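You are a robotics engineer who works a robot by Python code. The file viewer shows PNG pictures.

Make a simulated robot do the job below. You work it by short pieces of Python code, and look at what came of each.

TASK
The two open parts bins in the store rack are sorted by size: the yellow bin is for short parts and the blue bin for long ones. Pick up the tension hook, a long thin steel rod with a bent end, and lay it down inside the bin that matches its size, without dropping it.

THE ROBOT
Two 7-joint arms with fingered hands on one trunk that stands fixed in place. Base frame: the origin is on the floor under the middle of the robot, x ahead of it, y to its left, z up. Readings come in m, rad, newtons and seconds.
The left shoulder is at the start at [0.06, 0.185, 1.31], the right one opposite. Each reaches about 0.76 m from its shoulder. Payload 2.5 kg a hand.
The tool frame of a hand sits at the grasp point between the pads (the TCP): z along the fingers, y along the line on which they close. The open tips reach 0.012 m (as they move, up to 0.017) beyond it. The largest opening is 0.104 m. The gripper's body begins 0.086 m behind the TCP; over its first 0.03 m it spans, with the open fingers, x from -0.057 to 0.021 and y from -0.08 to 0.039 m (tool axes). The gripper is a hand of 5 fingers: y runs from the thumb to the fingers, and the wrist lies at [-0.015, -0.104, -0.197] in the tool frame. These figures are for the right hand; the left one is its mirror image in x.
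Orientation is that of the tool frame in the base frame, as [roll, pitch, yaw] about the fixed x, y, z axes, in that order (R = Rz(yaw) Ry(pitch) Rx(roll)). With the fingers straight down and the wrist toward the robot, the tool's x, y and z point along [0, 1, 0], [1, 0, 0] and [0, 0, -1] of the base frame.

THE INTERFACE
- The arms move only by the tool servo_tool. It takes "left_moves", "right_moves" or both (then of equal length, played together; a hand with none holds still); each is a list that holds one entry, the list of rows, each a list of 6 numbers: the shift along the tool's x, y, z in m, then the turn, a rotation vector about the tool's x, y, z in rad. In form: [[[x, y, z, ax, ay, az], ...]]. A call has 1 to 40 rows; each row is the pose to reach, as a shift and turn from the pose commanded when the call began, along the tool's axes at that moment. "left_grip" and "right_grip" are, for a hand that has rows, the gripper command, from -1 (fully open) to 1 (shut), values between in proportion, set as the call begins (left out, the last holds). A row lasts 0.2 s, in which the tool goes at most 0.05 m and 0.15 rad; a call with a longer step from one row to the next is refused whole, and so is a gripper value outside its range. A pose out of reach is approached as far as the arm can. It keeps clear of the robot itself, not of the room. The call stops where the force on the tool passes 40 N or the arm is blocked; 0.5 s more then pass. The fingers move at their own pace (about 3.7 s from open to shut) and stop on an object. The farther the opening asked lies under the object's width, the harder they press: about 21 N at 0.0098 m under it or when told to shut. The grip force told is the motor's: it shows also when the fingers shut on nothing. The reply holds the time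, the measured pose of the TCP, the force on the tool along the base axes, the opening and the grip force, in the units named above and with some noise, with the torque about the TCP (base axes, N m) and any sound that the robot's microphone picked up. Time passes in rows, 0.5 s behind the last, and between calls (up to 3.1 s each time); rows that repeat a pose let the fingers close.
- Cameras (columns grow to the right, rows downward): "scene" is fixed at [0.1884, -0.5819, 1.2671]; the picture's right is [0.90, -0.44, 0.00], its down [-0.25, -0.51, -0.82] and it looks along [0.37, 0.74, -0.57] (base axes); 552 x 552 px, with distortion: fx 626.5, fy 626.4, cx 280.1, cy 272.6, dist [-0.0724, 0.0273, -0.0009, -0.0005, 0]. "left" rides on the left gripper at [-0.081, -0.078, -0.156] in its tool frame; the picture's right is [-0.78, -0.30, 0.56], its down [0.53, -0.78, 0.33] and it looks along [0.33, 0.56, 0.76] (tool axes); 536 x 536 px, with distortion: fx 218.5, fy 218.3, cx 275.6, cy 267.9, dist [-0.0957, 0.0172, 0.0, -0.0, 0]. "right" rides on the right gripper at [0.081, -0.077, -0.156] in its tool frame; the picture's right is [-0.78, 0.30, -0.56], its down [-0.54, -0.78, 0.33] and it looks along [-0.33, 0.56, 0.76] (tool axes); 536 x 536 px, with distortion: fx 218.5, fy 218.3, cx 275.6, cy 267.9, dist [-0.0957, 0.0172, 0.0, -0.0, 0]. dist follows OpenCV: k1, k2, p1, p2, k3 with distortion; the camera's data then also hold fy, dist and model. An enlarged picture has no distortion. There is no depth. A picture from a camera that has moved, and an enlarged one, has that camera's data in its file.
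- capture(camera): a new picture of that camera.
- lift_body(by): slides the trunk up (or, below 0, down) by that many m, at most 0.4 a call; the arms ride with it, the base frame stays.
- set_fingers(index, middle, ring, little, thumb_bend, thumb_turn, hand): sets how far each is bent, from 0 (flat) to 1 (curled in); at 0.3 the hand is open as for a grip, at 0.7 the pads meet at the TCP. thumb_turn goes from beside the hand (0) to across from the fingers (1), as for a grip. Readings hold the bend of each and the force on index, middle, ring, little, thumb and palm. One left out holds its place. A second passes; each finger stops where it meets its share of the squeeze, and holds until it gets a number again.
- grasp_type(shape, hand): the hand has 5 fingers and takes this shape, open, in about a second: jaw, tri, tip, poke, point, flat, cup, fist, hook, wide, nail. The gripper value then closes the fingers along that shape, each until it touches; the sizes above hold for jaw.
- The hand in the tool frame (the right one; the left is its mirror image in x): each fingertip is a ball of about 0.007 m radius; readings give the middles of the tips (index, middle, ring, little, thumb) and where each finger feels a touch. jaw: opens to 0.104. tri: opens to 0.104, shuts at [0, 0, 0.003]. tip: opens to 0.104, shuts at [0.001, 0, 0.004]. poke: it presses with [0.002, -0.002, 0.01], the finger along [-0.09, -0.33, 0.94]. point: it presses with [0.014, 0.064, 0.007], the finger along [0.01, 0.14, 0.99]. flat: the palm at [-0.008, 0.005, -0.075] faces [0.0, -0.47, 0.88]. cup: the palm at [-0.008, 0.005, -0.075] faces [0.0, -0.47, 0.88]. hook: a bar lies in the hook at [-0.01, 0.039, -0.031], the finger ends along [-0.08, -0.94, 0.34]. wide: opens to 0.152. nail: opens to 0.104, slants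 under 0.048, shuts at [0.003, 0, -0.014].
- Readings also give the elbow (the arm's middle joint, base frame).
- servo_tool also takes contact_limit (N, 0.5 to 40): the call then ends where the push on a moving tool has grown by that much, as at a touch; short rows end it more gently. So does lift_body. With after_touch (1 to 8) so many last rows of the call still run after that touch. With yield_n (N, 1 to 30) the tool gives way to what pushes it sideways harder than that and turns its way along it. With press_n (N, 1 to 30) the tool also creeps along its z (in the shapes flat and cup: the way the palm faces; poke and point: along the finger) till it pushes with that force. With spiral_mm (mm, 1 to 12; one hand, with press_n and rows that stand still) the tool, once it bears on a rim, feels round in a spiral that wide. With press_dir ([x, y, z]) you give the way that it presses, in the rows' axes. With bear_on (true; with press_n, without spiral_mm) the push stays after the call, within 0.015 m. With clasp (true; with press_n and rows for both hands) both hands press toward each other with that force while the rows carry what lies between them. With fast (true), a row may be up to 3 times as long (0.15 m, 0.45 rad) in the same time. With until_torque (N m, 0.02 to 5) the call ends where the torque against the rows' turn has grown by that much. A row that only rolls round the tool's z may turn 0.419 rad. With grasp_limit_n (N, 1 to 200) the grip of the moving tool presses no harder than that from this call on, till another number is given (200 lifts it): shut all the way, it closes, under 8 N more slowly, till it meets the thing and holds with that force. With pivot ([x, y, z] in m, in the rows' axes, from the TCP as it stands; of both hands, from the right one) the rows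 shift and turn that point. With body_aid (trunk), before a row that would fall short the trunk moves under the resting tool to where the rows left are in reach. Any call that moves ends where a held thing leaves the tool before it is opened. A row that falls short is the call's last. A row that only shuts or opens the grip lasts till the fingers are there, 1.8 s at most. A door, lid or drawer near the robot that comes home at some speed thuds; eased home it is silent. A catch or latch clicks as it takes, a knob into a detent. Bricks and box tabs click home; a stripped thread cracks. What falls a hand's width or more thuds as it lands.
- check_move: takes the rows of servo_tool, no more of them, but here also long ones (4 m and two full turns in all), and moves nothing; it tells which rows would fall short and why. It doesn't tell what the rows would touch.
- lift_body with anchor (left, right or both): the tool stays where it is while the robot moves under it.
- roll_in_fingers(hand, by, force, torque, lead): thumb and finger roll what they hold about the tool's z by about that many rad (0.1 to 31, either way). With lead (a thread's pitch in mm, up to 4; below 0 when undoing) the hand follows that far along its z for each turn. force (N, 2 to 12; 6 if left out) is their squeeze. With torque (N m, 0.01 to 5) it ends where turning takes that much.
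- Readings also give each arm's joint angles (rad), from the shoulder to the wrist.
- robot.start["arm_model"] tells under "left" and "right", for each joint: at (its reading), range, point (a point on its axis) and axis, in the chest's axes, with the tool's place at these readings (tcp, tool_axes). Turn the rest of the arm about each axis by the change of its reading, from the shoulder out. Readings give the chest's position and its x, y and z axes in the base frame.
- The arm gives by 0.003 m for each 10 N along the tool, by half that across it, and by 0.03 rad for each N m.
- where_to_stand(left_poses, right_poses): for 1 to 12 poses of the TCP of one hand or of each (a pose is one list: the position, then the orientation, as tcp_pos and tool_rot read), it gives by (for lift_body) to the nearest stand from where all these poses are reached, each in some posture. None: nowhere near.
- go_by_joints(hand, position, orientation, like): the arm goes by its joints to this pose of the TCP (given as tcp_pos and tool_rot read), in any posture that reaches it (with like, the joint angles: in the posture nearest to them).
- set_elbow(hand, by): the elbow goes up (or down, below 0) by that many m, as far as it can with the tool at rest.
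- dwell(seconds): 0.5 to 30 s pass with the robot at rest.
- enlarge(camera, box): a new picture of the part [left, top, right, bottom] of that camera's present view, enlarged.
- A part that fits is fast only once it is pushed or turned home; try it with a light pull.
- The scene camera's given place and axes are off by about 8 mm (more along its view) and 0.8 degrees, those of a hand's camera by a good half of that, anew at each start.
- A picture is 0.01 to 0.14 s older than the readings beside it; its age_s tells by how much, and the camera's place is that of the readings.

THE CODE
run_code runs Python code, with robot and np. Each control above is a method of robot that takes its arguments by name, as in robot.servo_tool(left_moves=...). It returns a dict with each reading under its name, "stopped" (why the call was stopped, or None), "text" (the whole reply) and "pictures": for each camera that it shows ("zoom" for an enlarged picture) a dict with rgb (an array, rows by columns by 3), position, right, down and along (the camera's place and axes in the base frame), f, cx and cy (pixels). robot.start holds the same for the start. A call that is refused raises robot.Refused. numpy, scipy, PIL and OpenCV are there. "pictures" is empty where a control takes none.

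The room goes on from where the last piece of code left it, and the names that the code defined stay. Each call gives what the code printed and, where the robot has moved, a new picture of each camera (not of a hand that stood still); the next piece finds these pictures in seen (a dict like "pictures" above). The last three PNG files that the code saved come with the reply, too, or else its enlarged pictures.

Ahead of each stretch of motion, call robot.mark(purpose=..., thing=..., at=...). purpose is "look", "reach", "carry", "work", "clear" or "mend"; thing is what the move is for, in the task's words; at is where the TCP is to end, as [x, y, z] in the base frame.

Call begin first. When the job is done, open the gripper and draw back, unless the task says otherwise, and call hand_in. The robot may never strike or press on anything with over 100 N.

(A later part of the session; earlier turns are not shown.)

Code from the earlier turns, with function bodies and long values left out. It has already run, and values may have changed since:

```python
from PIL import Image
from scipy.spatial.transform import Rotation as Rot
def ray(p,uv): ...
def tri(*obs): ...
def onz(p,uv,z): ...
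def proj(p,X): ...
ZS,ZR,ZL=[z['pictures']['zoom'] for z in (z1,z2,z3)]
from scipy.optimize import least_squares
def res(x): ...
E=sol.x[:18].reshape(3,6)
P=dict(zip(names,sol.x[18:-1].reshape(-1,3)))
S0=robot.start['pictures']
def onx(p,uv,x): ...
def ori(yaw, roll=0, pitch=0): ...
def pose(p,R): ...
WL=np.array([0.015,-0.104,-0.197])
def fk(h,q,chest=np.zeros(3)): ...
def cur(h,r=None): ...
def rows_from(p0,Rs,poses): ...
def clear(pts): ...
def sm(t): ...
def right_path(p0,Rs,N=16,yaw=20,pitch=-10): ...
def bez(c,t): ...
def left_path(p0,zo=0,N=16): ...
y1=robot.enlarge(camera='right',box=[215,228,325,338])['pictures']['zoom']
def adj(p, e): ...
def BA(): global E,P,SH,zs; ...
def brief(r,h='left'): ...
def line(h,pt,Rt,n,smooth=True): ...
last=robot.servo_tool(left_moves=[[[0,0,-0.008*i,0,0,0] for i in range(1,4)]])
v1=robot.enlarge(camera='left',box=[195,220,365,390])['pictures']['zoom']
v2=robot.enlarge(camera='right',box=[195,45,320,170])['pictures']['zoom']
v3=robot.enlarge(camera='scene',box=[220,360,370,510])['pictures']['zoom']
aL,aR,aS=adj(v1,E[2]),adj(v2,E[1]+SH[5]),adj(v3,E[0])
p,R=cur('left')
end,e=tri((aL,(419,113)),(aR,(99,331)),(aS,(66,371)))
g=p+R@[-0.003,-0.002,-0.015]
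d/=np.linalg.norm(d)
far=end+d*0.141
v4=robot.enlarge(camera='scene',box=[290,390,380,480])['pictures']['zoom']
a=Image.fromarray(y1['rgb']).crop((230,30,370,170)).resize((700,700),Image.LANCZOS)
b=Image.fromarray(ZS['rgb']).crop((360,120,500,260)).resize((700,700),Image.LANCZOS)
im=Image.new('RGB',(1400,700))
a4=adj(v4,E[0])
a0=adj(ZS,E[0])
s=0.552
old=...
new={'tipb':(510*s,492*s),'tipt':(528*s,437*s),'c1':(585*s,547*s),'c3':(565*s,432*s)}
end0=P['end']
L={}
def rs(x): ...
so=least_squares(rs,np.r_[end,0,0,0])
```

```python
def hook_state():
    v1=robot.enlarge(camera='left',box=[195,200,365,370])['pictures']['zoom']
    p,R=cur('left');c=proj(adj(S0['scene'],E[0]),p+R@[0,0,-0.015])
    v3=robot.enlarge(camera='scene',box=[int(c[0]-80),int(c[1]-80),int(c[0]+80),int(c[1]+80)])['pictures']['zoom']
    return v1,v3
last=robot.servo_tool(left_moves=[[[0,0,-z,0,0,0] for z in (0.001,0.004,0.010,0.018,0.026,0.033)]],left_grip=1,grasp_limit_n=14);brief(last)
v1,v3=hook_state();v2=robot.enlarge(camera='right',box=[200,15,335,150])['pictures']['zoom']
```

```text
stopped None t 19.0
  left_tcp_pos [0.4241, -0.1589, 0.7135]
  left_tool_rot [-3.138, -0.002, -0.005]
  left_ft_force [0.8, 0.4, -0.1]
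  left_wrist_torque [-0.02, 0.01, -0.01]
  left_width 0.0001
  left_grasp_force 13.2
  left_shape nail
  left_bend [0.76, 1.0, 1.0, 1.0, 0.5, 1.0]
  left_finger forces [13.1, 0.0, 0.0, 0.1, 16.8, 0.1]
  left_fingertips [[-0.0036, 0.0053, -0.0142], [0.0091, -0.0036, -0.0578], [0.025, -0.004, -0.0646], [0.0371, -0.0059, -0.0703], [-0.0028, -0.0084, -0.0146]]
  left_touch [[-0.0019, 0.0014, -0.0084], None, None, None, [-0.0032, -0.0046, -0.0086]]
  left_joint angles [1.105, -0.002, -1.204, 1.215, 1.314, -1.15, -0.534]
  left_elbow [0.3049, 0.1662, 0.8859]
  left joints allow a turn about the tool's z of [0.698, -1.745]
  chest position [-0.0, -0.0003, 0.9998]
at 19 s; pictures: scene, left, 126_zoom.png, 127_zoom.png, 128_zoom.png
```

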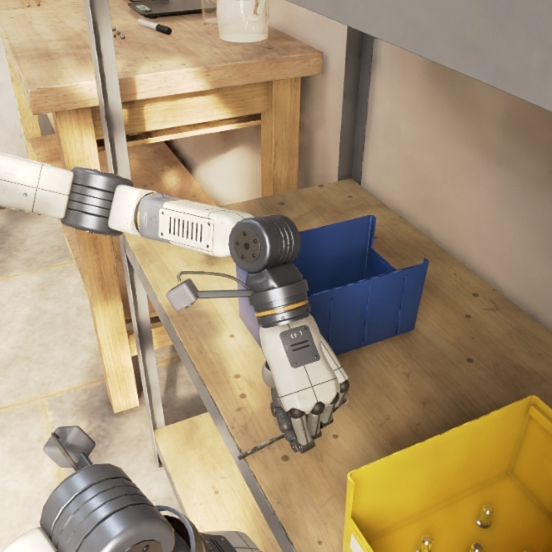

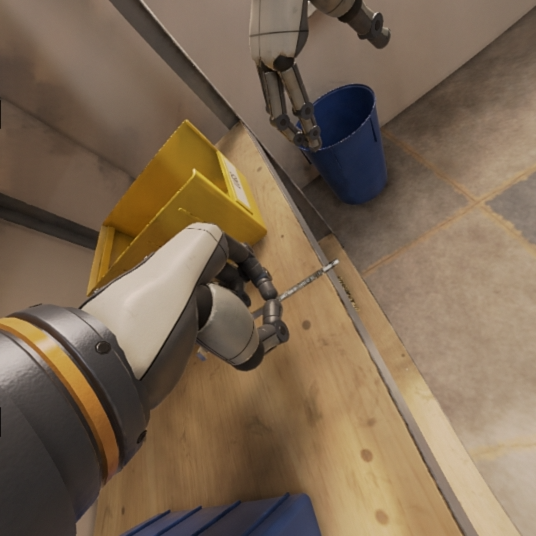

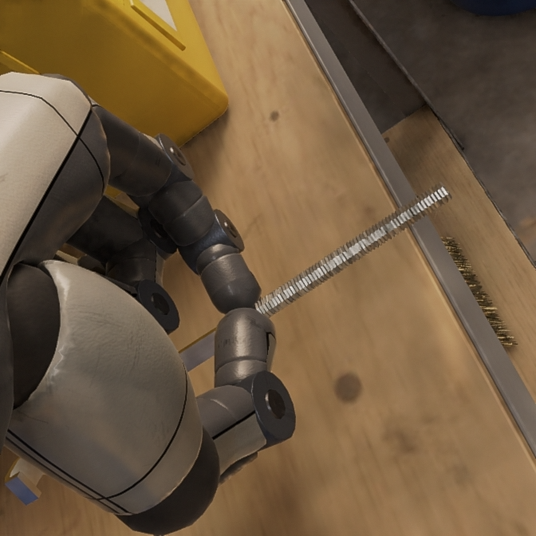

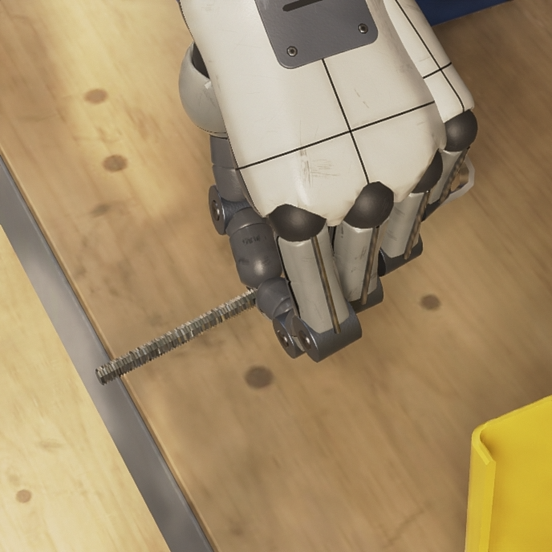

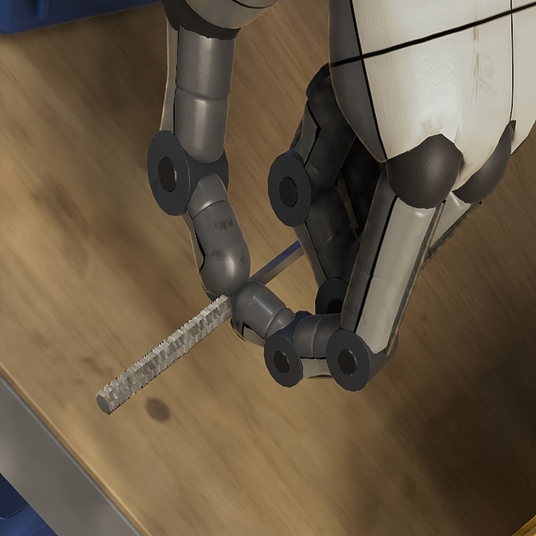

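```python
aL,aR,aS=adj(v1,E[2]),adj(v2,E[1]+SH[5]),adj(v3,E[0])
p,R=cur('left')
end,e=tri((aL,(446,191)),(aR,(104,403)),(aS,(99,376)));print('end',end,e,R.T@(end-p))
tip,e=tri((aL,(24,490)),(aS,(462,163)));print('tip?',R.T@(tip-p),e)
print('bend',R.T@(onx(aS,(472,180),0.501)-p))
for nm,o in {'thr':[(aL,(265,306)),(aR,(222,308)),(aS,(250,298))],'PIP':[(aR,(346,361)),(aS,(302,341)),(aL,(177,152))],'DIP':[(aR,(282,361)),(aS,(283,337)),(aL,(230,229))],'tIP':[(aR,(167,173)),(aS,(214,211)),(aL,(276,403))],'MCP':[(aR,(424,171)),(aS,(297,223))]}.items():
    X,e=tri(*o);print(nm,R.T@(X-p),e)
u=robot.enlarge(camera='right',box=[218,48,303,133])['pictures']['zoom']
Image.fromarray(u['rgb']).crop((168,168,368,368)).resize((900,900),Image.LANCZOS).point(lambda v:min(255,int(v*1.7))).save('u.png')
u=robot.enlarge(camera='left',box=[232,255,317,340])['pictures']['zoom']
Image.fromarray(u['rgb']).crop((168,168,368,368)).resize((900,900),Image.LANCZOS).point(lambda v:min(255,int(v*1.7))).save('u2.png')
```

```text
end [ 0.3589 -0.1622  0.7168] [0.0001 0.0002 0.0002] [-0.0652  0.0037 -0.0034]
tip? [ 0.0792 -0.0143 -0.0194] [0.0005 0.0005]
bend [ 0.0769 -0.0045 -0.0206]
thr [-0.0096 -0.     -0.009 ] [0.0005 0.0006 0.0002]
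PIP [-0.0126  0.0409 -0.0343] [0.0011 0.0006 0.0008]
DIP [-0.0099  0.0235 -0.0151] [0.0006 0.0004 0.0004]
tIP [-0.0091 -0.0294 -0.0211] [0.0005 0.0003 0.0003]
MCP [-0.0103  0.0314 -0.0762] [0.0005 0.0005]
at 19 s; pictures: u.png, u2.png
```

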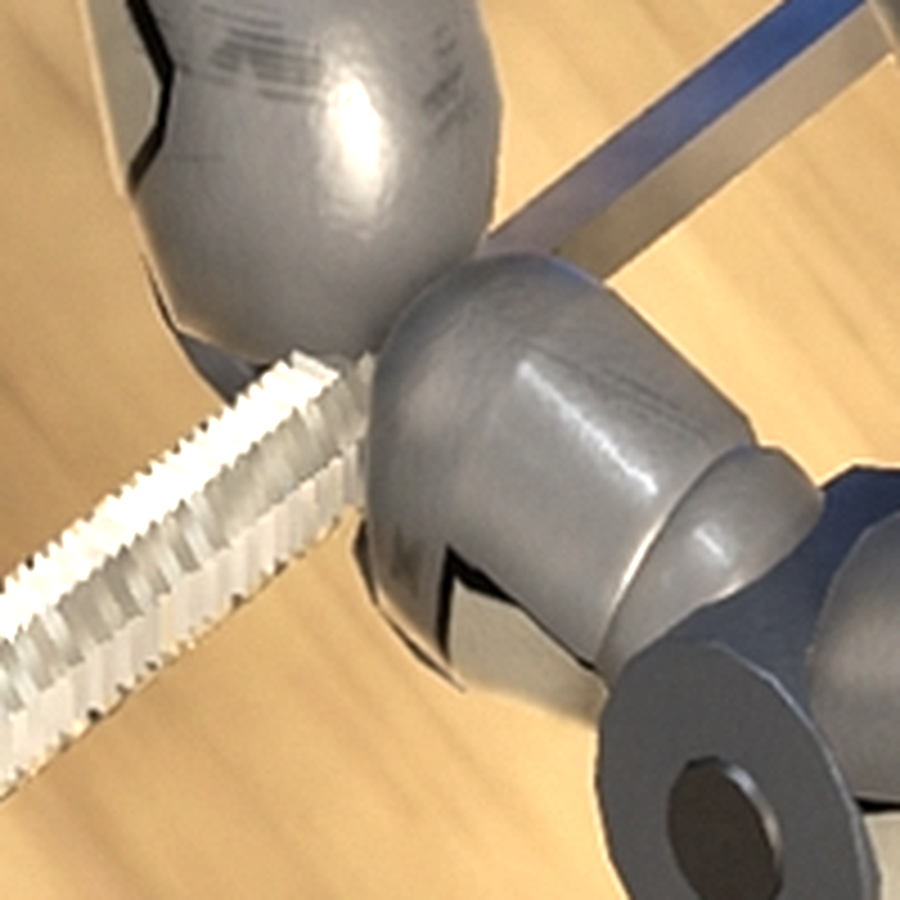

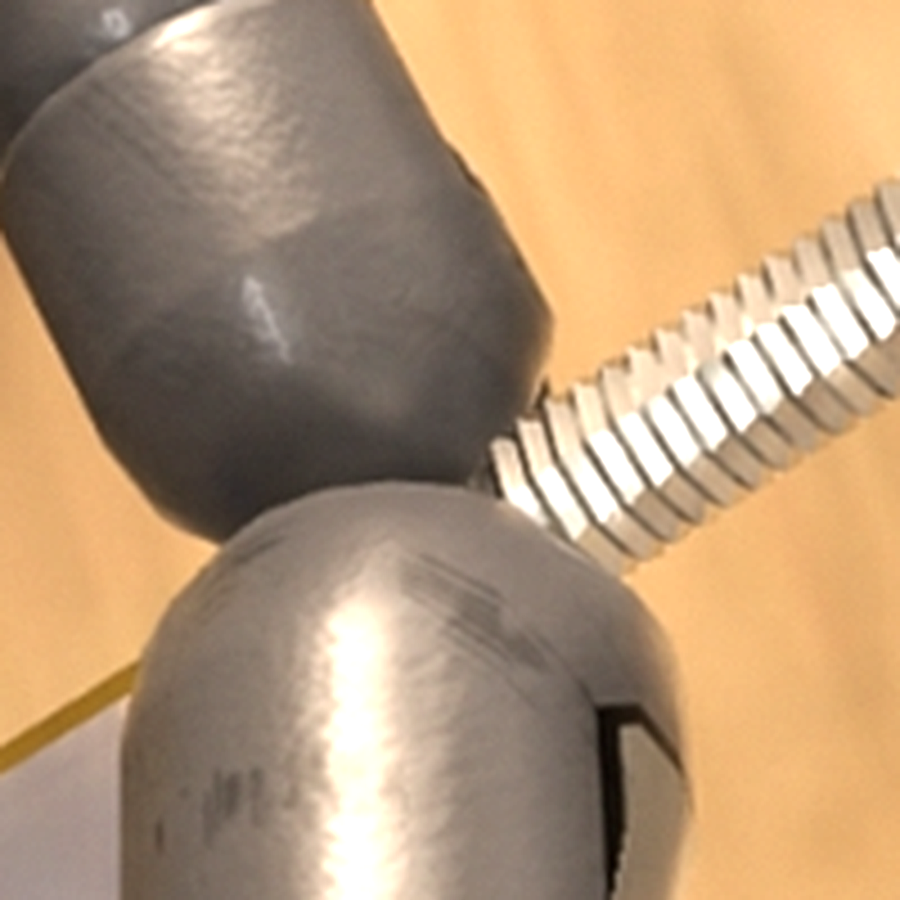

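```python
SP=[((-0.010,0.041,-0.034),.009),((0.0,0.041,-0.034),.009),((-0.007,0.0235,-0.015),.007),((-0.010,0.0314,-0.076),.012),((0.009,0.032,-0.074),.011),((0.009,0.033,-0.028),.01),((0.028,0.025,-0.078),.011),((0.046,0.014,-0.08),.012),((0.044,0.02,-0.045),.01),((-0.003,-0.03,-0.021),.011),((-0.003,-0.035,-0.075),.019),((-0.003,-0.03,-0.095),.019),((0.04,-0.015,-0.105),.018),((-0.005,0.0,-0.1),.018),((-0.085,-0.085,-0.165),.022)]
axd=np.array([0,.6,.8]);n2=np.array([0,-.8,.6])
for s_ in np.arange(0,0.081,0.01):
    for a in np.arange(0,6.28,0.4):SP.append((tuple(WL+axd*s_+0.031*(np.cos(a)*n2+np.sin(a)*np.array([1,0,0]))),0.003))
for t in np.linspace(0,1,6):SP.append((tuple(np.array([-0.085,-0.085,-0.165])*t+(WL+axd*0.05)*(1-t)),0.005))
OPEN=[((-0.010,0.049,-0.038),.009),((-0.003,-0.04,-0.019),.011)]
HK=[((-0.065,0.004,-0.0034),.003),((-0.003,-0.0015,-0.0095),.003),((0.077,-0.0055,-0.018),.004),((0.079,-0.018,-0.019),.004)]
def arr(S):return np.array([c for c,r in S]),np.array([r for c,r in S])
XL,XH,YL,YH,ZT=0.485,0.705,-0.0145,0.1255,0.789
def wallclear(p,R,S):
    C,r=arr(S);X=p+C@R.T;dz=np.maximum(X[:,2]-ZT,0);out=[]
    dx=np.maximum(XL-0.006-X[:,0],0)
    for d,ex in((X[:,0]-XL,0),(X[:,1]-YL,dx),(YH-X[:,1],dx)):
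        out.append((np.where(d>0,np.sqrt(d*d+dz*dz+ex*ex),np.where(dz+ex>0,np.sqrt(dz*dz+ex*ex),d))-r).min())
    return np.array(out)
def ori2(phi,roll,pit): return ori(-90+phi)@Rot.from_euler('y',pit,degrees=True).as_matrix()@Rot.from_euler('x',roll,degrees=True).as_matrix()
ZF=0.667
for phi in (0,15,25,35):
  for roll in (12,17,22):
    for pit in (0,-5):
        R=ori2(phi,roll,pit);C,r=arr(SP+HK);z=ZF-((C@R.T)[:,2]-r).min()
        x=XL+0.010-(R@HK[0][0])[0]
        c=wallclear(np.array([x,0.06,z]),R,SP+HK+OPEN);y=0.06+(c[2]-c[1])/2;p=np.array([x,y,z])
        w=p+R@WL-[0.06,0.185,1.0];Ch,rh=arr(HK)
        print(phi,roll,pit,p,wallclear(p,R,SP+HK+OPEN),'reach',np.linalg.norm(w).round(3),np.linalg.norm(w[:2]).round(3),'hook h',((p+Ch@R.T)[:,2]-rh-ZF).round(3))
```

```text
0 12 0 [0.56   0.0599 0.6675] [0.007  0.0096 0.0096] reach 0.532 0.519 hook h [0.    0.007 0.015 0.019]
0 12 -5 [0.5595 0.0588 0.6636] [0.007  0.0085 0.0085] reach 0.551 0.537 hook h [0.002 0.003 0.005 0.008]
0 17 0 [0.56   0.0671 0.6679] [0.007  0.0146 0.0147] reach 0.533 0.521 hook h [0.    0.007 0.016 0.02 ]
0 17 -5 [0.5596 0.0663 0.6659] [0.007  0.0138 0.0144] reach 0.552 0.539 hook h [0.004 0.006 0.007 0.011]
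0 22 0 [0.56   0.0698 0.6689] [0.007  0.0147 0.0147] reach 0.535 0.523 hook h [0.001 0.008 0.017 0.022]
0 22 -5 [0.5596 0.0698 0.6683] [0.007  0.0147 0.0147] reach 0.553 0.542 hook h [0.006 0.008 0.009 0.015]
15 12 0 [0.5566 0.0595 0.6675] [0.007  0.0085 0.0083] reach 0.513 0.499 hook h [0.    0.007 0.015 0.019]
15 12 -5 [0.5561 0.056  0.6636] [0.007  0.0056 0.0055] reach 0.531 0.517 hook h [0.002 0.003 0.005 0.008]
15 17 0 [0.5565 0.0662 0.6679] [0.007  0.0132 0.0146] reach 0.518 0.506 hook h [0.    0.007 0.016 0.02 ]
15 17 -5 [0.5561 0.0634 0.6659] [0.007  0.0109 0.0113] reach 0.536 0.523 hook h [0.004 0.006 0.007 0.011]
15 22 0 [0.5565 0.071  0.6689] [0.007  0.0153 0.0153] reach 0.524 0.513 hook h [0.001 0.008 0.017 0.022]
15 22 -5 [0.5561 0.07   0.6683] [0.007  0.0156 0.0156] reach 0.542 0.53 hook h [0.006 0.008 0.009 0.015]
25 12 0 [0.552  0.0583 0.6675] [0.007  0.0089 0.0083] reach 0.499 0.484 hook h [0.    0.007 0.015 0.019]
25 12 -5 [0.5515 0.0536 0.6636] [0.007  0.0053 0.0048] reach 0.515 0.5 hook h [0.002 0.003 0.005 0.008]
25 17 0 [0.5519 0.0644 0.6679] [0.007  0.0131 0.0131] reach 0.507 0.494 hook h [0.    0.007 0.016 0.02 ]
25 17 -5 [0.5515 0.0607 0.6659] [0.007  0.0103 0.0104] reach 0.523 0.51 hook h [0.004 0.006 0.007 0.011]
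25 22 0 [0.5518 0.0667 0.6689] [0.007  0.0128 0.0128] reach 0.516 0.504 hook h [0.001 0.008 0.017 0.022]
25 22 -5 [0.5514 0.0654 0.6683] [0.007  0.0133 0.0133] reach 0.532 0.52 hook h [0.006 0.008 0.009 0.015]
35 12 0 [0.5456 0.0555 0.6675] [0.007  0.0095 0.0095] reach 0.483 0.468 hook h [0.    0.007 0.015 0.019]
35 12 -5 [0.5452 0.0516 0.6636] [0.007  0.007  0.0055] reach 0.498 0.482 hook h [0.002 0.003 0.005 0.008]
35 17 0 [0.5455 0.0572 0.6679] [0.007  0.0095 0.0095] reach 0.494 0.481 hook h [0.    0.007 0.016 0.02 ]
35 17 -5 [0.5451 0.0561 0.6659] [0.007  0.0095 0.0095] reach 0.508 0.495 hook h [0.004 0.006 0.007 0.011]
35 22 0 [0.5454 0.0594 0.6689] [0.007 0.009 0.009] reach 0.507 0.495 hook h [0.001 0.008 0.017 0.022]
35 22 -5 [0.5451 0.0578 0.6683] [0.007  0.0095 0.0095] reach 0.52 0.508 hook h [0.006 0.008 0.009 0.015]
at 19 s; pictures: none, as the robot has not moved
```

```python
Rp=ori2(25,17,-3);pa=np.array([0.554,0.062,0.815])
p0,Rs=cur('left');rv=Rot.from_matrix(Rs.T@Rp).as_rotvec()
c=[p0,[0.424,-0.157,0.84],[0.53,0.02,0.87],pa]
path=[(bez(c,sm(t)),Rs@Rot.from_rotvec(rv*sm(t)).as_matrix()) for t in np.linspace(0,1,21)[1:]]
C,r=arr(SP+HK);cl=clear(np.vstack([p+C@R.T for p,R in path]));print(cl)
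print(wallclear(np.array([0.554,0.062,0.666]),Rp,SP+HK+OPEN))
t=robot.check_move(left_moves=[rows_from(p0,Rs,path+[(pa-[0,0,d],Rp) for d in (0.03,0.06,0.09,0.12,0.15,0.155)])])['text'];print(t)
if t.startswith('every row') and cl['blue']>0.02:
    robot.mark(purpose='carry',thing='tension hook',at=[0.554,0.062,0.667])
    last=robot.servo_tool(left_moves=[rows_from(p0,Rs,path)]);brief(last)
    v1=robot.enlarge(camera='left',box=[120,130,480,490])['pictures']['zoom']
    v3=robot.enlarge(camera='scene',box=[190,110,450,370])['pictures']['zoom']
```

```text
{'shelf': 0.066, 'yellow': 0.08, 'blue': 0.034, 'beam': 0.121}
[0.0093 0.0112 0.0117]
every row is in reach
left fingertips at the last pose, as now bent (base frame): [[0.556, 0.052, 0.671], [0.572, 0.054, 0.715], [0.587, 0.059, 0.721], [0.598, 0.065, 0.726], [0.551, 0.064, 0.676]]
stopped None t 23.2
  left_tcp_pos [0.5535, 0.0612, 0.8152]
  left_tool_rot [-2.85, 0.05, 0.435]
  left_ft_force [0.0, 0.2, -0.6]
  left_wrist_torque [0.0, -0.02, 0.01]
  left_width 0.0001
  left_grasp_force 14.3
  left_shape nail
  left_bend [0.76, 1.0, 1.0, 1.0, 0.5, 1.0]
  left_finger forces [14.0, 0.0, 0.1, 0.0, 17.4, 0.0]
  left_fingertips [[-0.0036, 0.0053, -0.0142], [0.0091, -0.0036, -0.0578], [0.025, -0.004, -0.0646], [0.0371, -0.0059, -0.0703], [-0.0028, -0.0084, -0.0146]]
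  left_touch [[-0.0024, 0.0005, -0.0086], None, None, None, [-0.0018, -0.0052, -0.0091]]
  left_joint angles [1.459, 0.194, -1.084, 0.778, 1.398, -1.546, -0.593]
  left_elbow [0.3259, 0.2186, 0.9787]
  left joints allow a turn about the tool's z of [0.175, -2.094]
  chest position [-0.0, -0.0002, 0.9991]
at 23 s; pictures: scene, left, 134_zoom.png, 135_zoom.png
```

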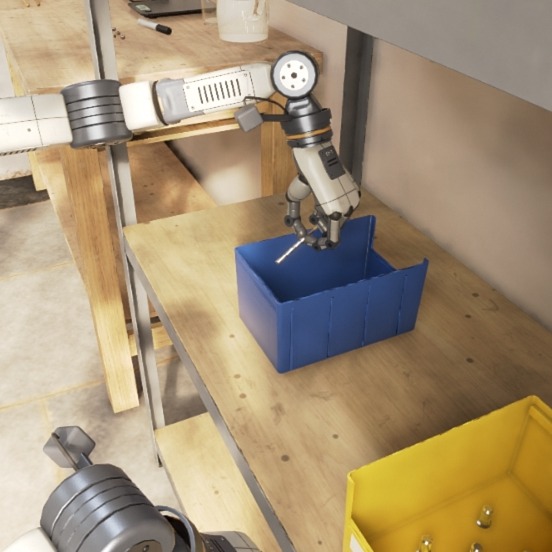

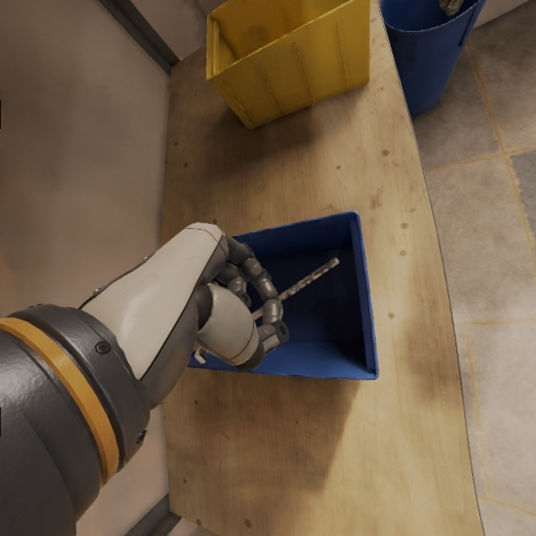

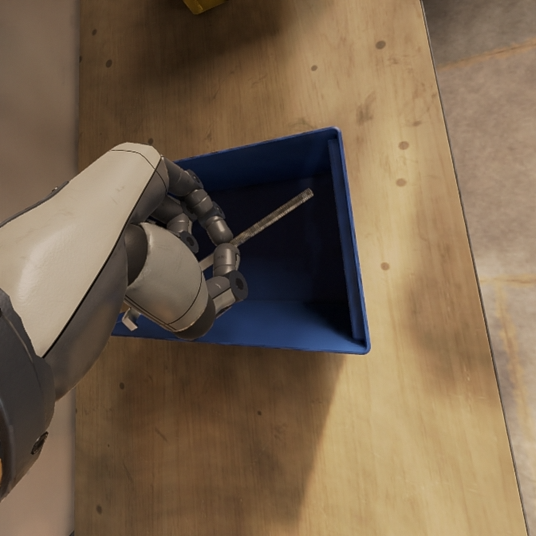

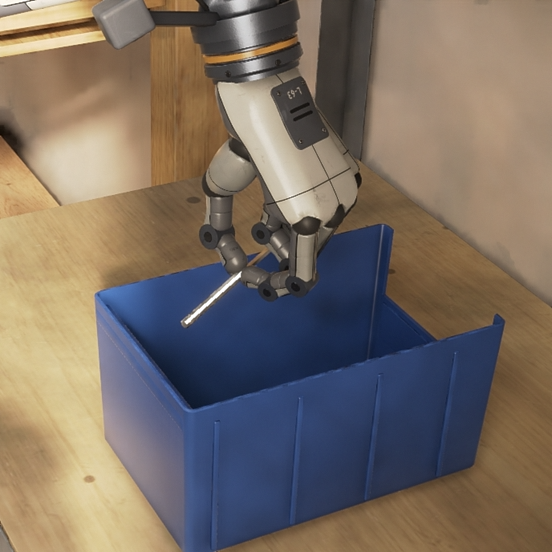

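```python
aL,aS=adj(v1,E[2]),adj(v3,E[0]);p,R=cur('left')
end,e=tri((aL,(310,192)),(aS,(184,325)));print('end',end,e,R.T@(end-p))
print('NR',tri((aL,(340,128)),(aS,(190,412))),'NL',tri((aL,(369,353)),(aS,(96,293))))
print('inner',onz(aL,(336,132),0.788),onz(aL,(365,348),0.788),onz(aL,(180,163),0.788),onz(aL,(200,341),0.788))
for z in (0.785,0.775,0.765):print('ledge',z,onz(aL,(328,140),z),onz(aL,(353,338),z))
u=robot.enlarge(camera='left',box=[215,200,405,390])['pictures']['zoom']
Image.fromarray((255*(u['rgb']/255.)**0.55).astype('uint8')).resize((1072,1072),Image.LANCZOS).save('u.png')
u3=robot.enlarge(camera='scene',box=[225,230,315,320])['pictures']['zoom']
Image.fromarray((255*(u3['rgb']/255.)**0.7).astype('uint8')).save('u2.png')
```

```text
end [0.4983 0.0293 0.8168] [0.0002 0.0002] [-0.0635  0.0059 -0.0001]
NR (array([ 0.4782, -0.0177,  0.7881]), array([0.0015, 0.0015])) NL (array([0.4791, 0.1276, 0.7897]), array([0.001, 0.001]))
inner [ 0.4797 -0.0149  0.788 ] [0.48   0.1259 0.788 ] [ 0.6082 -0.0169  0.788 ] [0.5972 0.1288 0.788 ]
ledge 0.785 [ 0.4857 -0.0114  0.785 ] [0.4863 0.1214 0.785 ]
ledge 0.775 [ 0.4861 -0.0148  0.775 ] [0.4869 0.1244 0.775 ]
ledge 0.765 [ 0.4866 -0.0182  0.765 ] [0.4874 0.1274 0.765 ]
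at 23 s; pictures: u.png, u2.png
```

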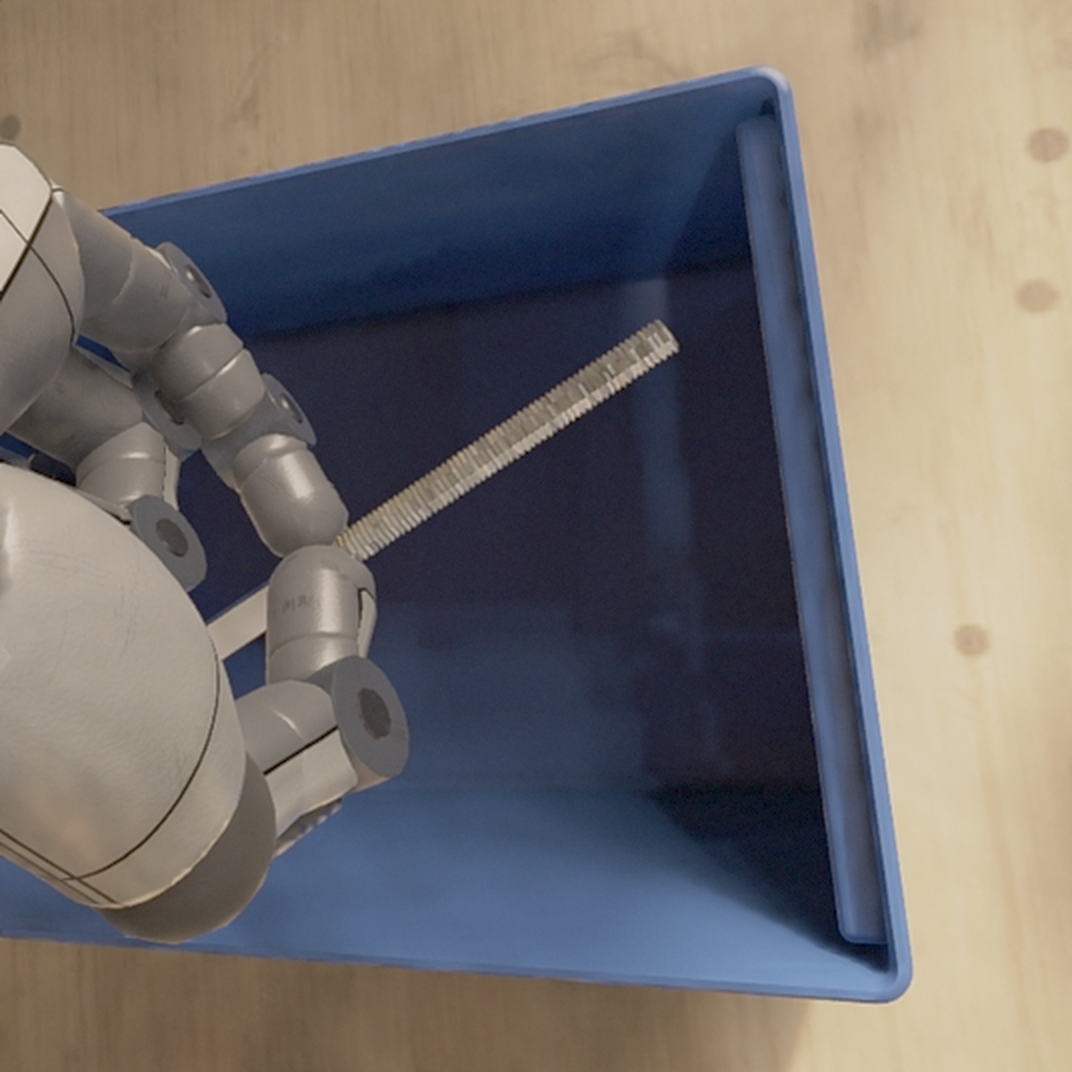

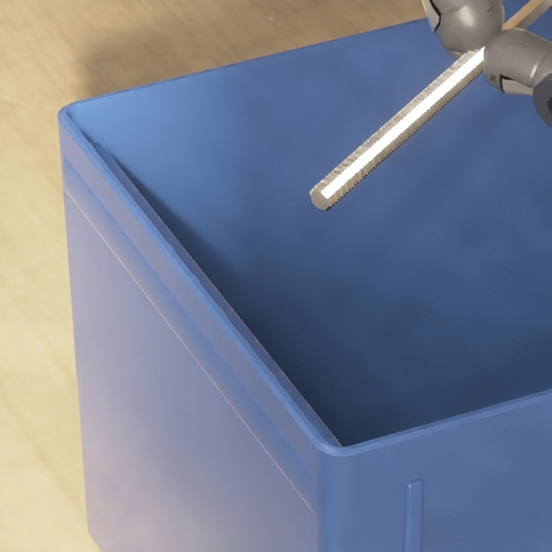

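```python
robot.mark(purpose='carry',thing='tension hook',at=[0.552,0.062,0.667])
last=robot.servo_tool(left_moves=[line('left',[0.551,0.0618,0.672],ori2(25,16.5,-4),16,smooth=False)],contact_limit=2.5);print(last['text'])
u=robot.enlarge(camera='left',box=[175,200,405,430])['pictures']['zoom']
Image.fromarray((255*(u['rgb']/255.)**0.55).astype('uint8')).resize((1072,1072),Image.LANCZOS).save('u.png')
u3=robot.enlarge(camera='scene',box=[220,180,440,400])['pictures']['zoom']
Image.fromarray(u3['rgb']).save('u2.png')
```

```text
time_s: 29.3
left_tcp_pos: [0.5521, 0.0633, 0.6713]
left_tool_rot: [-2.852, 0.071, 0.435]
left_ft_force: [0.2, -0.9, -0.6]
left_wrist_torque: [-0.02, 0.03, -0.01]
left_width: 0.0001
left_grasp_force: 14.4
left_shape: nail
left_bend: [0.76, 1.0, 1.0, 1.0, 0.5, 1.0]
left_finger forces: [14.2, 0.1, 0.1, 0.0, 15.4, 0.1]
left_fingertips: [[-0.0044, 0.0056, -0.0143], [0.0093, -0.0022, -0.0581], [0.025, -0.004, -0.0646], [0.0371, -0.0059, -0.0703], [-0.0042, -0.0097, -0.0152]]
left_touch: [[-0.0034, 0.0005, -0.0096], -, -, -, [-0.0044, -0.0045, -0.0104]]
left_joint angles: [1.216, 0.129, -1.091, 0.604, 1.323, -1.295, -0.766]
left_elbow: [0.3148, 0.2018, 0.915]
right_tcp_pos: [0.2589, -0.3222, 0.7255]
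right_tool_rot: [-2.916, -0.001, 1.779]
right_ft_force: [0.9, 0.3, -0.2]
right_wrist_torque: [0.01, -0.06, 0.02]
right_width: 0.1036
right_grasp_force: 0.0
right_shape: jaw
right_bend: [0.3, 0.3, 0.3, 0.3, 0.3, 0.97]
right_finger forces: [0.0, 0.0, 0.0, 0.0, 0.0, 0.0]
right_fingertips: [[0.0062, 0.058, 0.003], [-0.0109, 0.0586, 0.0043], [-0.0278, 0.0587, -0.0011], [-0.0424, 0.0566, -0.019], [-0.0001, -0.0585, 0.002]]
right_joint angles: [-0.794, 0.901, 0.808, 2.412, 1.15, -1.415, 0.091]
right_elbow: [-0.0424, -0.4069, 0.8792]
left joints allow a turn about the tool's z of: [0.0, -1.92]
trunk travel left (down, up): [-0.395, 0.545]
chest position: [0.0001, -0.0003, 0.9991]
chest axes: [[1.0, 0.0, -0.0001], [0.0, 1.0, 0.0], [0.0001, 0.0, 1.0]]
at 29 s; pictures: scene, left, u.png, u2.png
```

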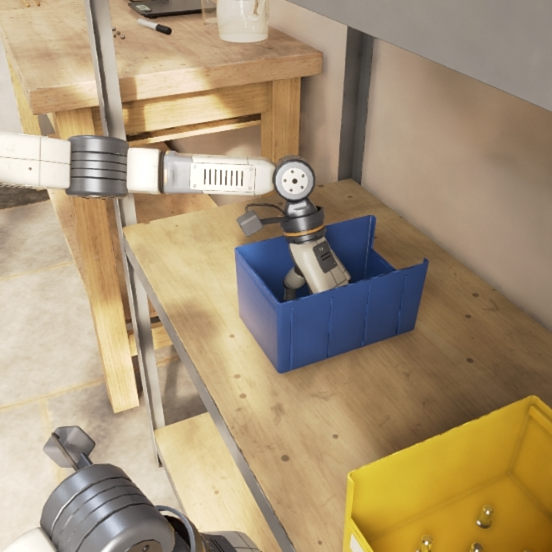

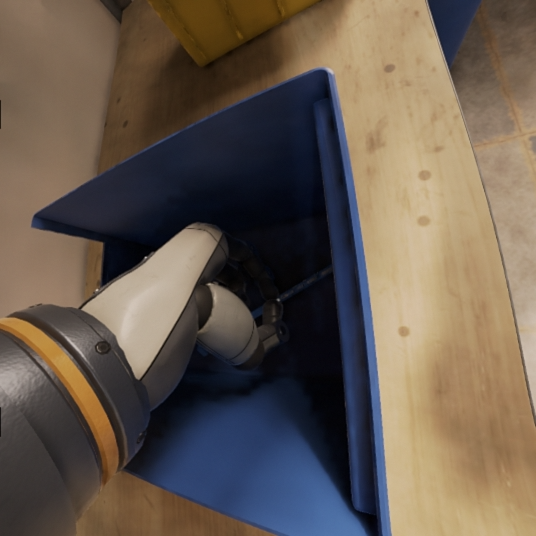

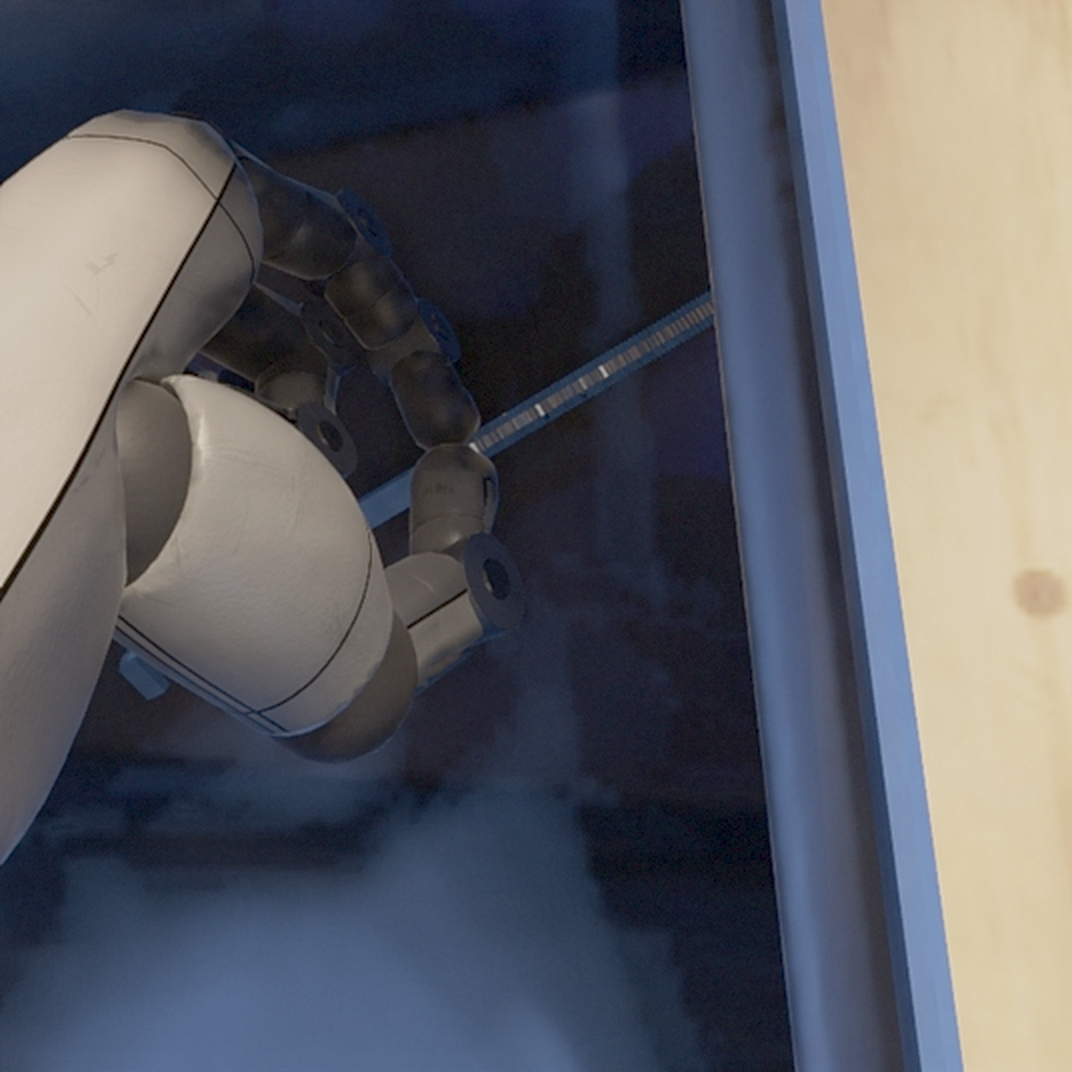

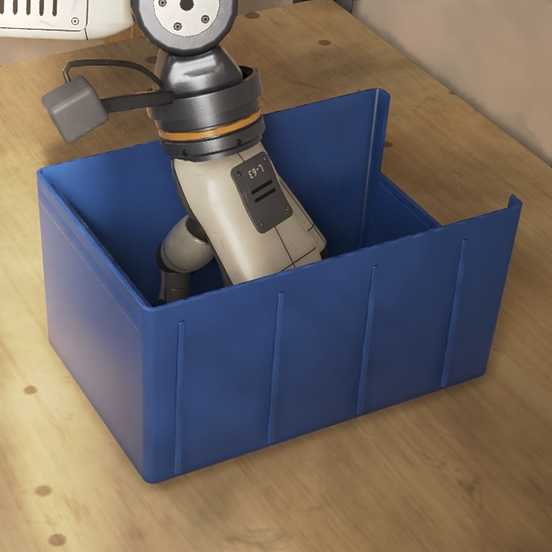

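```python
p,R=cur('left')
last=robot.servo_tool(left_moves=[line('left',p+[0,-0.001,-0.011],ori2(25,15,-4.5),8,smooth=False)],contact_limit=2.0);brief(last)
u=robot.enlarge(camera='left',box=[175,200,405,430])['pictures']['zoom']
Image.fromarray((255*(u['rgb']/255.)**0.55).astype('uint8')).resize((1072,1072),Image.LANCZOS).save('u.png')
```

```text
stopped stopped in row 5 (left hand): the force on the tool changed by as much as was asked; the commanded pose now lies on the row's line, as far along as the tool got t 30.9
  left_tcp_pos [0.5514, 0.0607, 0.6679]
  left_tool_rot [-2.866, 0.074, 0.435]
  left_ft_force [0.1, -0.3, 0.6]
  left_wrist_torque [0.0, 0.0, 0.0]
  left_width 0.0001
  left_grasp_force 14.1
  left_shape nail
  left_bend [0.76, 1.0, 1.0, 1.0, 0.5, 1.0]
  left_finger forces [17.4, 0.0, 0.0, 0.0, 16.4, 0.1]
  left_fingertips [[-0.0041, 0.0053, -0.0139], [0.0093, -0.0022, -0.0581], [0.025, -0.004, -0.0646], [0.0371, -0.0059, -0.0703], [-0.0036, -0.0105, -0.0154]]
  left_touch [[-0.002, 0.0006, -0.0094], None, None, None, [-0.0016, -0.005, -0.0099]]
  left_joint angles [1.206, 0.127, -1.084, 0.6, 1.325, -1.281, -0.778]
  left_elbow [0.3163, 0.2019, 0.9129]
  left joints allow a turn about the tool's z of [0.0, -1.92]
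  chest position [-0.0, -0.0003, 0.9991]
at 31 s; pictures: scene, left, u.png
```

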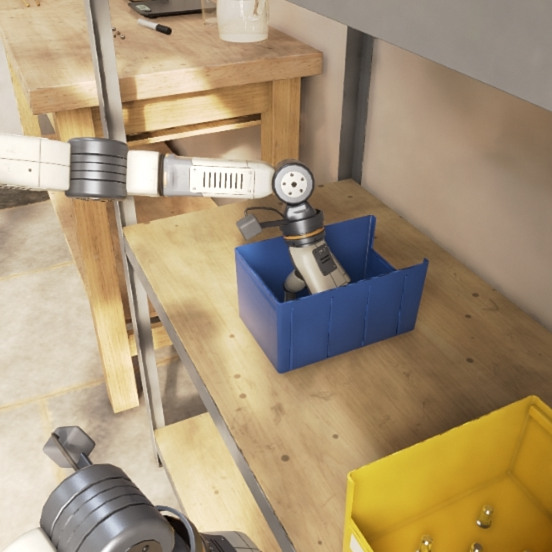

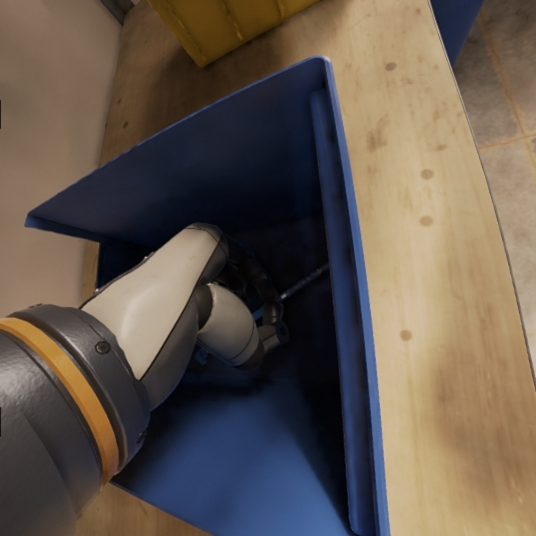

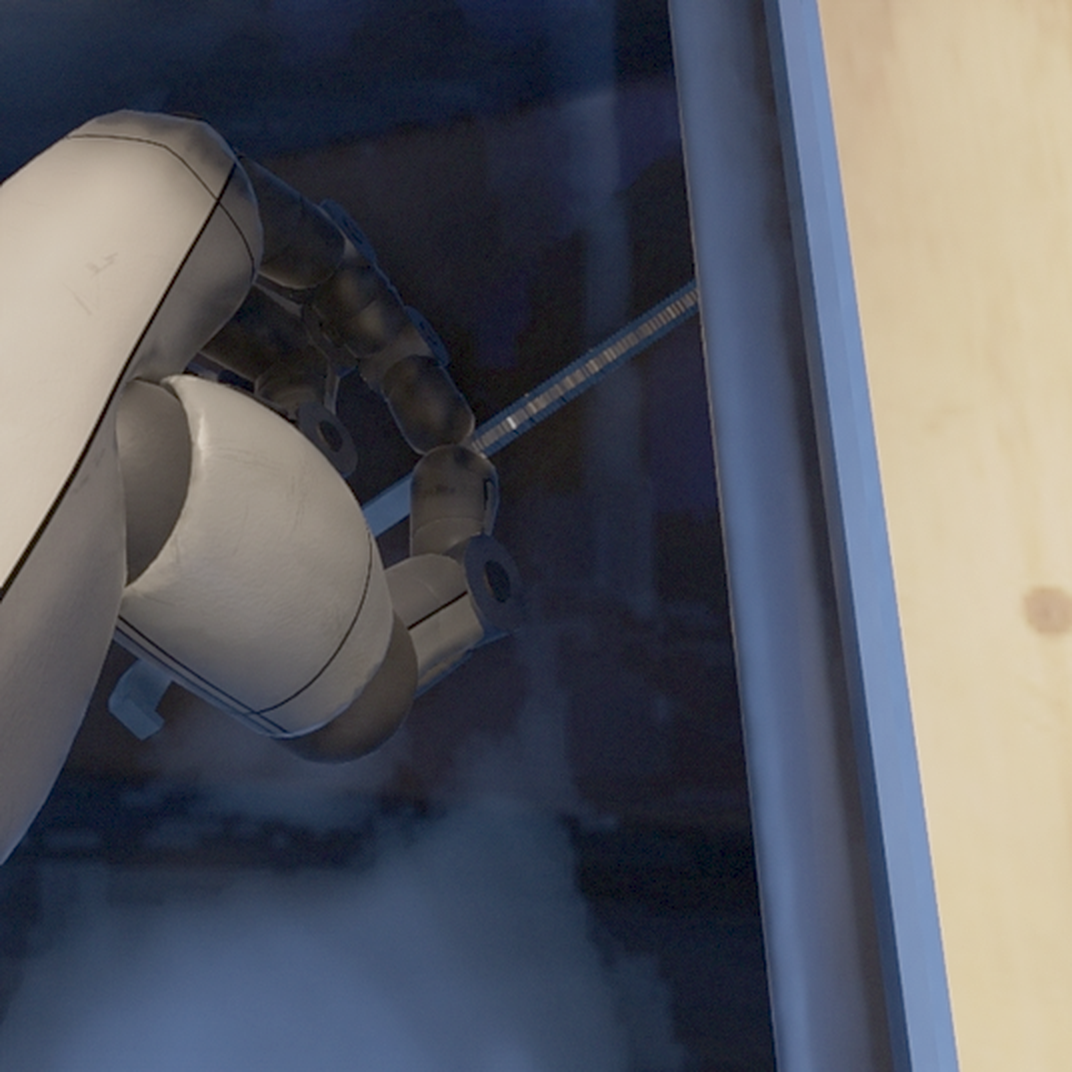

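```python
robot.mark(purpose='clear',thing='tension hook',at=[0.548,0.062,0.83])
last=robot.servo_tool(left_moves=[[[0]*6]],left_grip=0.68);brief(last);print([l for l in last['text'].split('\n') if not l.startswith(('left','right'))])
u=robot.enlarge(camera='left',box=[175,200,405,430])['pictures']['zoom']
Image.fromarray((255*(u['rgb']/255.)**0.55).astype('uint8')).resize((1072,1072),Image.LANCZOS).save('u.png')
```

```text
stopped None t 32.2
  left_tcp_pos [0.5525, 0.0607, 0.6681]
  left_tool_rot [-2.87, 0.072, 0.434]
  left_ft_force [-1.2, 1.3, 3.8]
  left_mean force [-0.28, 0.23, 1.96]
  left_wrist_torque [-0.14, -0.06, -0.02]
  left_width 0.0218
  left_grasp_force 0.0
  left_shape nail
  left_bend [0.72, 0.94, 0.96, 0.96, 0.5, 1.0]
  left_finger forces [4.3, 0.0, 0.0, 0.0, 0.0, 0.0]
  left_fingertips [[-0.0017, 0.0184, -0.0142], [0.009, -0.0045, -0.0477], [0.0247, -0.0079, -0.0568], [0.0355, -0.0072, -0.0621], [-0.0017, -0.0162, -0.0143]]
  left_touch [[-0.0004, 0.0372, -0.0126], None, None, None, None]
  left_joint angles [1.203, 0.138, -1.082, 0.62, 1.325, -1.283, -0.77]
  left_elbow [0.3121, 0.2062, 0.911]
  left joints allow a turn about the tool's z of [0.0, -1.92]
  chest position [-0.0003, -0.0003, 0.9992]
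['time_s: 32.2', 'trunk travel left (down, up): [-0.394, 0.546]', 'chest position: [-0.0003, -0.0003, 0.9992]', 'chest axes: [[1.0, 0.0, 0.0004], [0.0, 1.0, 0.0], [-0.0004, 0.0, 1.0]]']
at 32 s; pictures: scene, left, u.png
```

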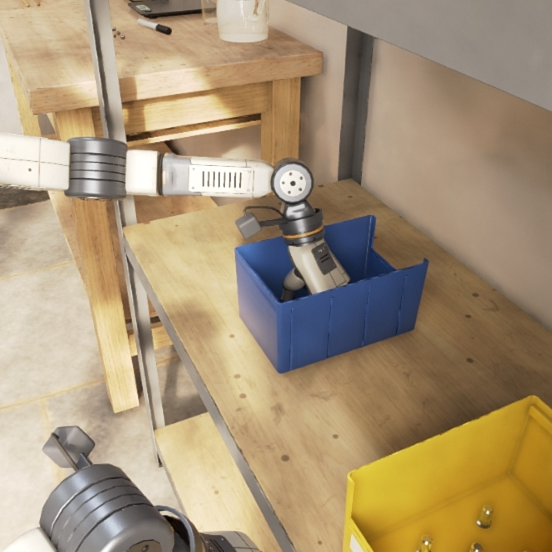

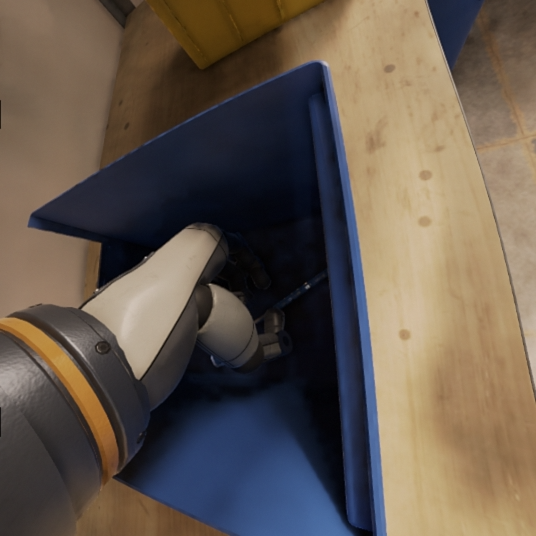

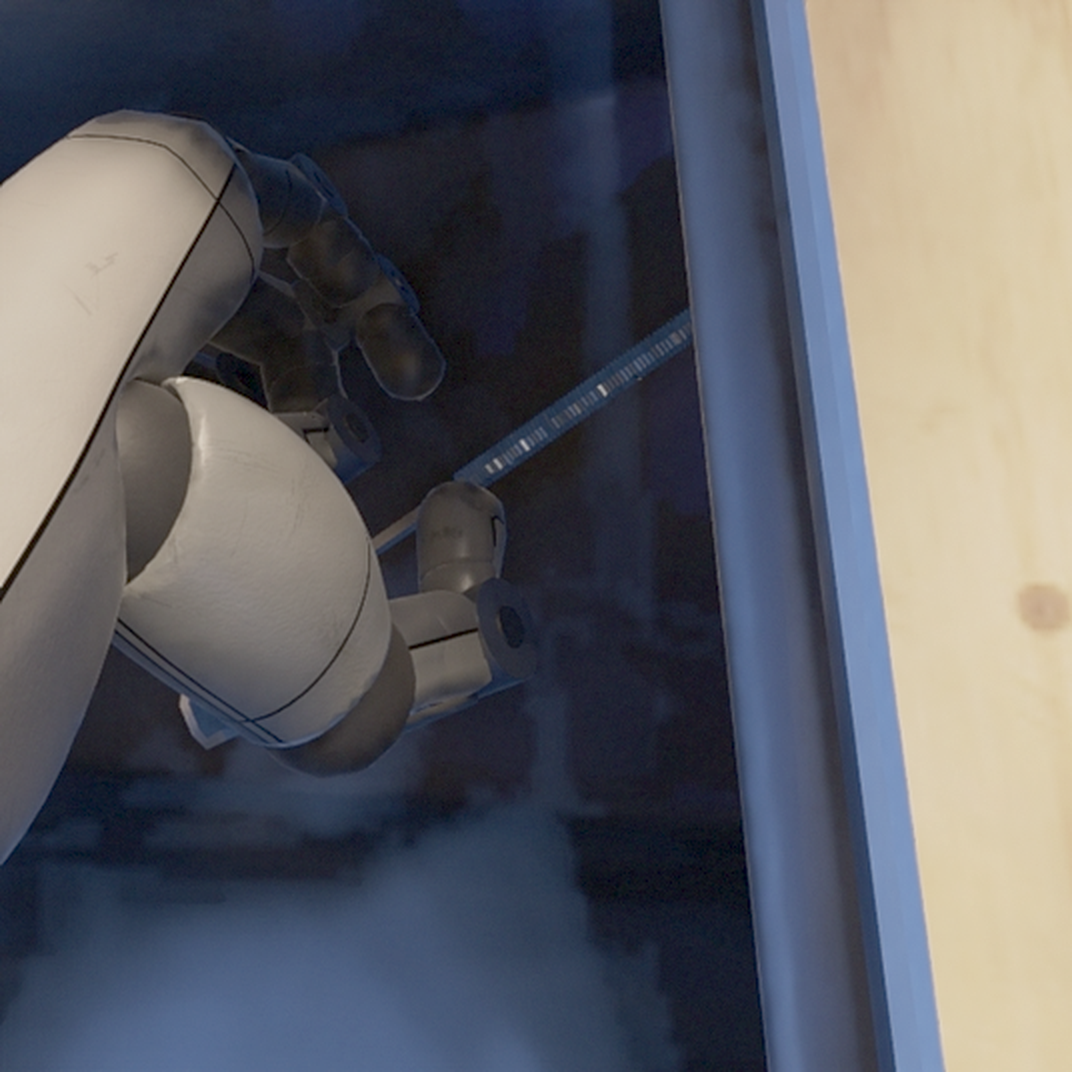

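```python
last=robot.servo_tool(left_moves=[line('left',[0.549,0.066,0.82],ori2(25,15,-2),11)]);brief(last)
u=robot.enlarge(camera='left',box=[175,190,405,420])['pictures']['zoom'];uA=u
Image.fromarray((255*(u['rgb']/255.)**0.55).astype('uint8')).resize((1072,1072),Image.LANCZOS).save('u.png')
```

```text
stopped None t 34.9
  left_tcp_pos [0.5489, 0.066, 0.8194]
  left_tool_rot [-2.875, 0.039, 0.435]
  left_ft_force [0.7, 0.2, -1.1]
  left_wrist_torque [0.01, -0.01, -0.02]
  left_width 0.0181
  left_grasp_force 0.1
  left_shape nail
  left_bend [0.72, 0.93, 0.95, 0.96, 0.5, 1.0]
  left_finger forces [0.1, 0.2, 0.0, 0.0, 0.0, 0.0]
  left_fingertips [[-0.0019, 0.0162, -0.0131], [0.009, -0.0045, -0.0477], [0.0255, -0.0075, -0.0556], [0.0355, -0.0072, -0.0621], [-0.0017, -0.0162, -0.0143]]
  left_joint angles [1.41, 0.246, -0.997, 0.902, 1.34, -1.573, -0.553]
  left_elbow [0.3242, 0.2333, 0.9655]
  left joints allow a turn about the tool's z of [0.349, -2.269]
  chest position [-0.0, -0.0003, 0.9991]
at 35 s; pictures: scene, left, u.png
```

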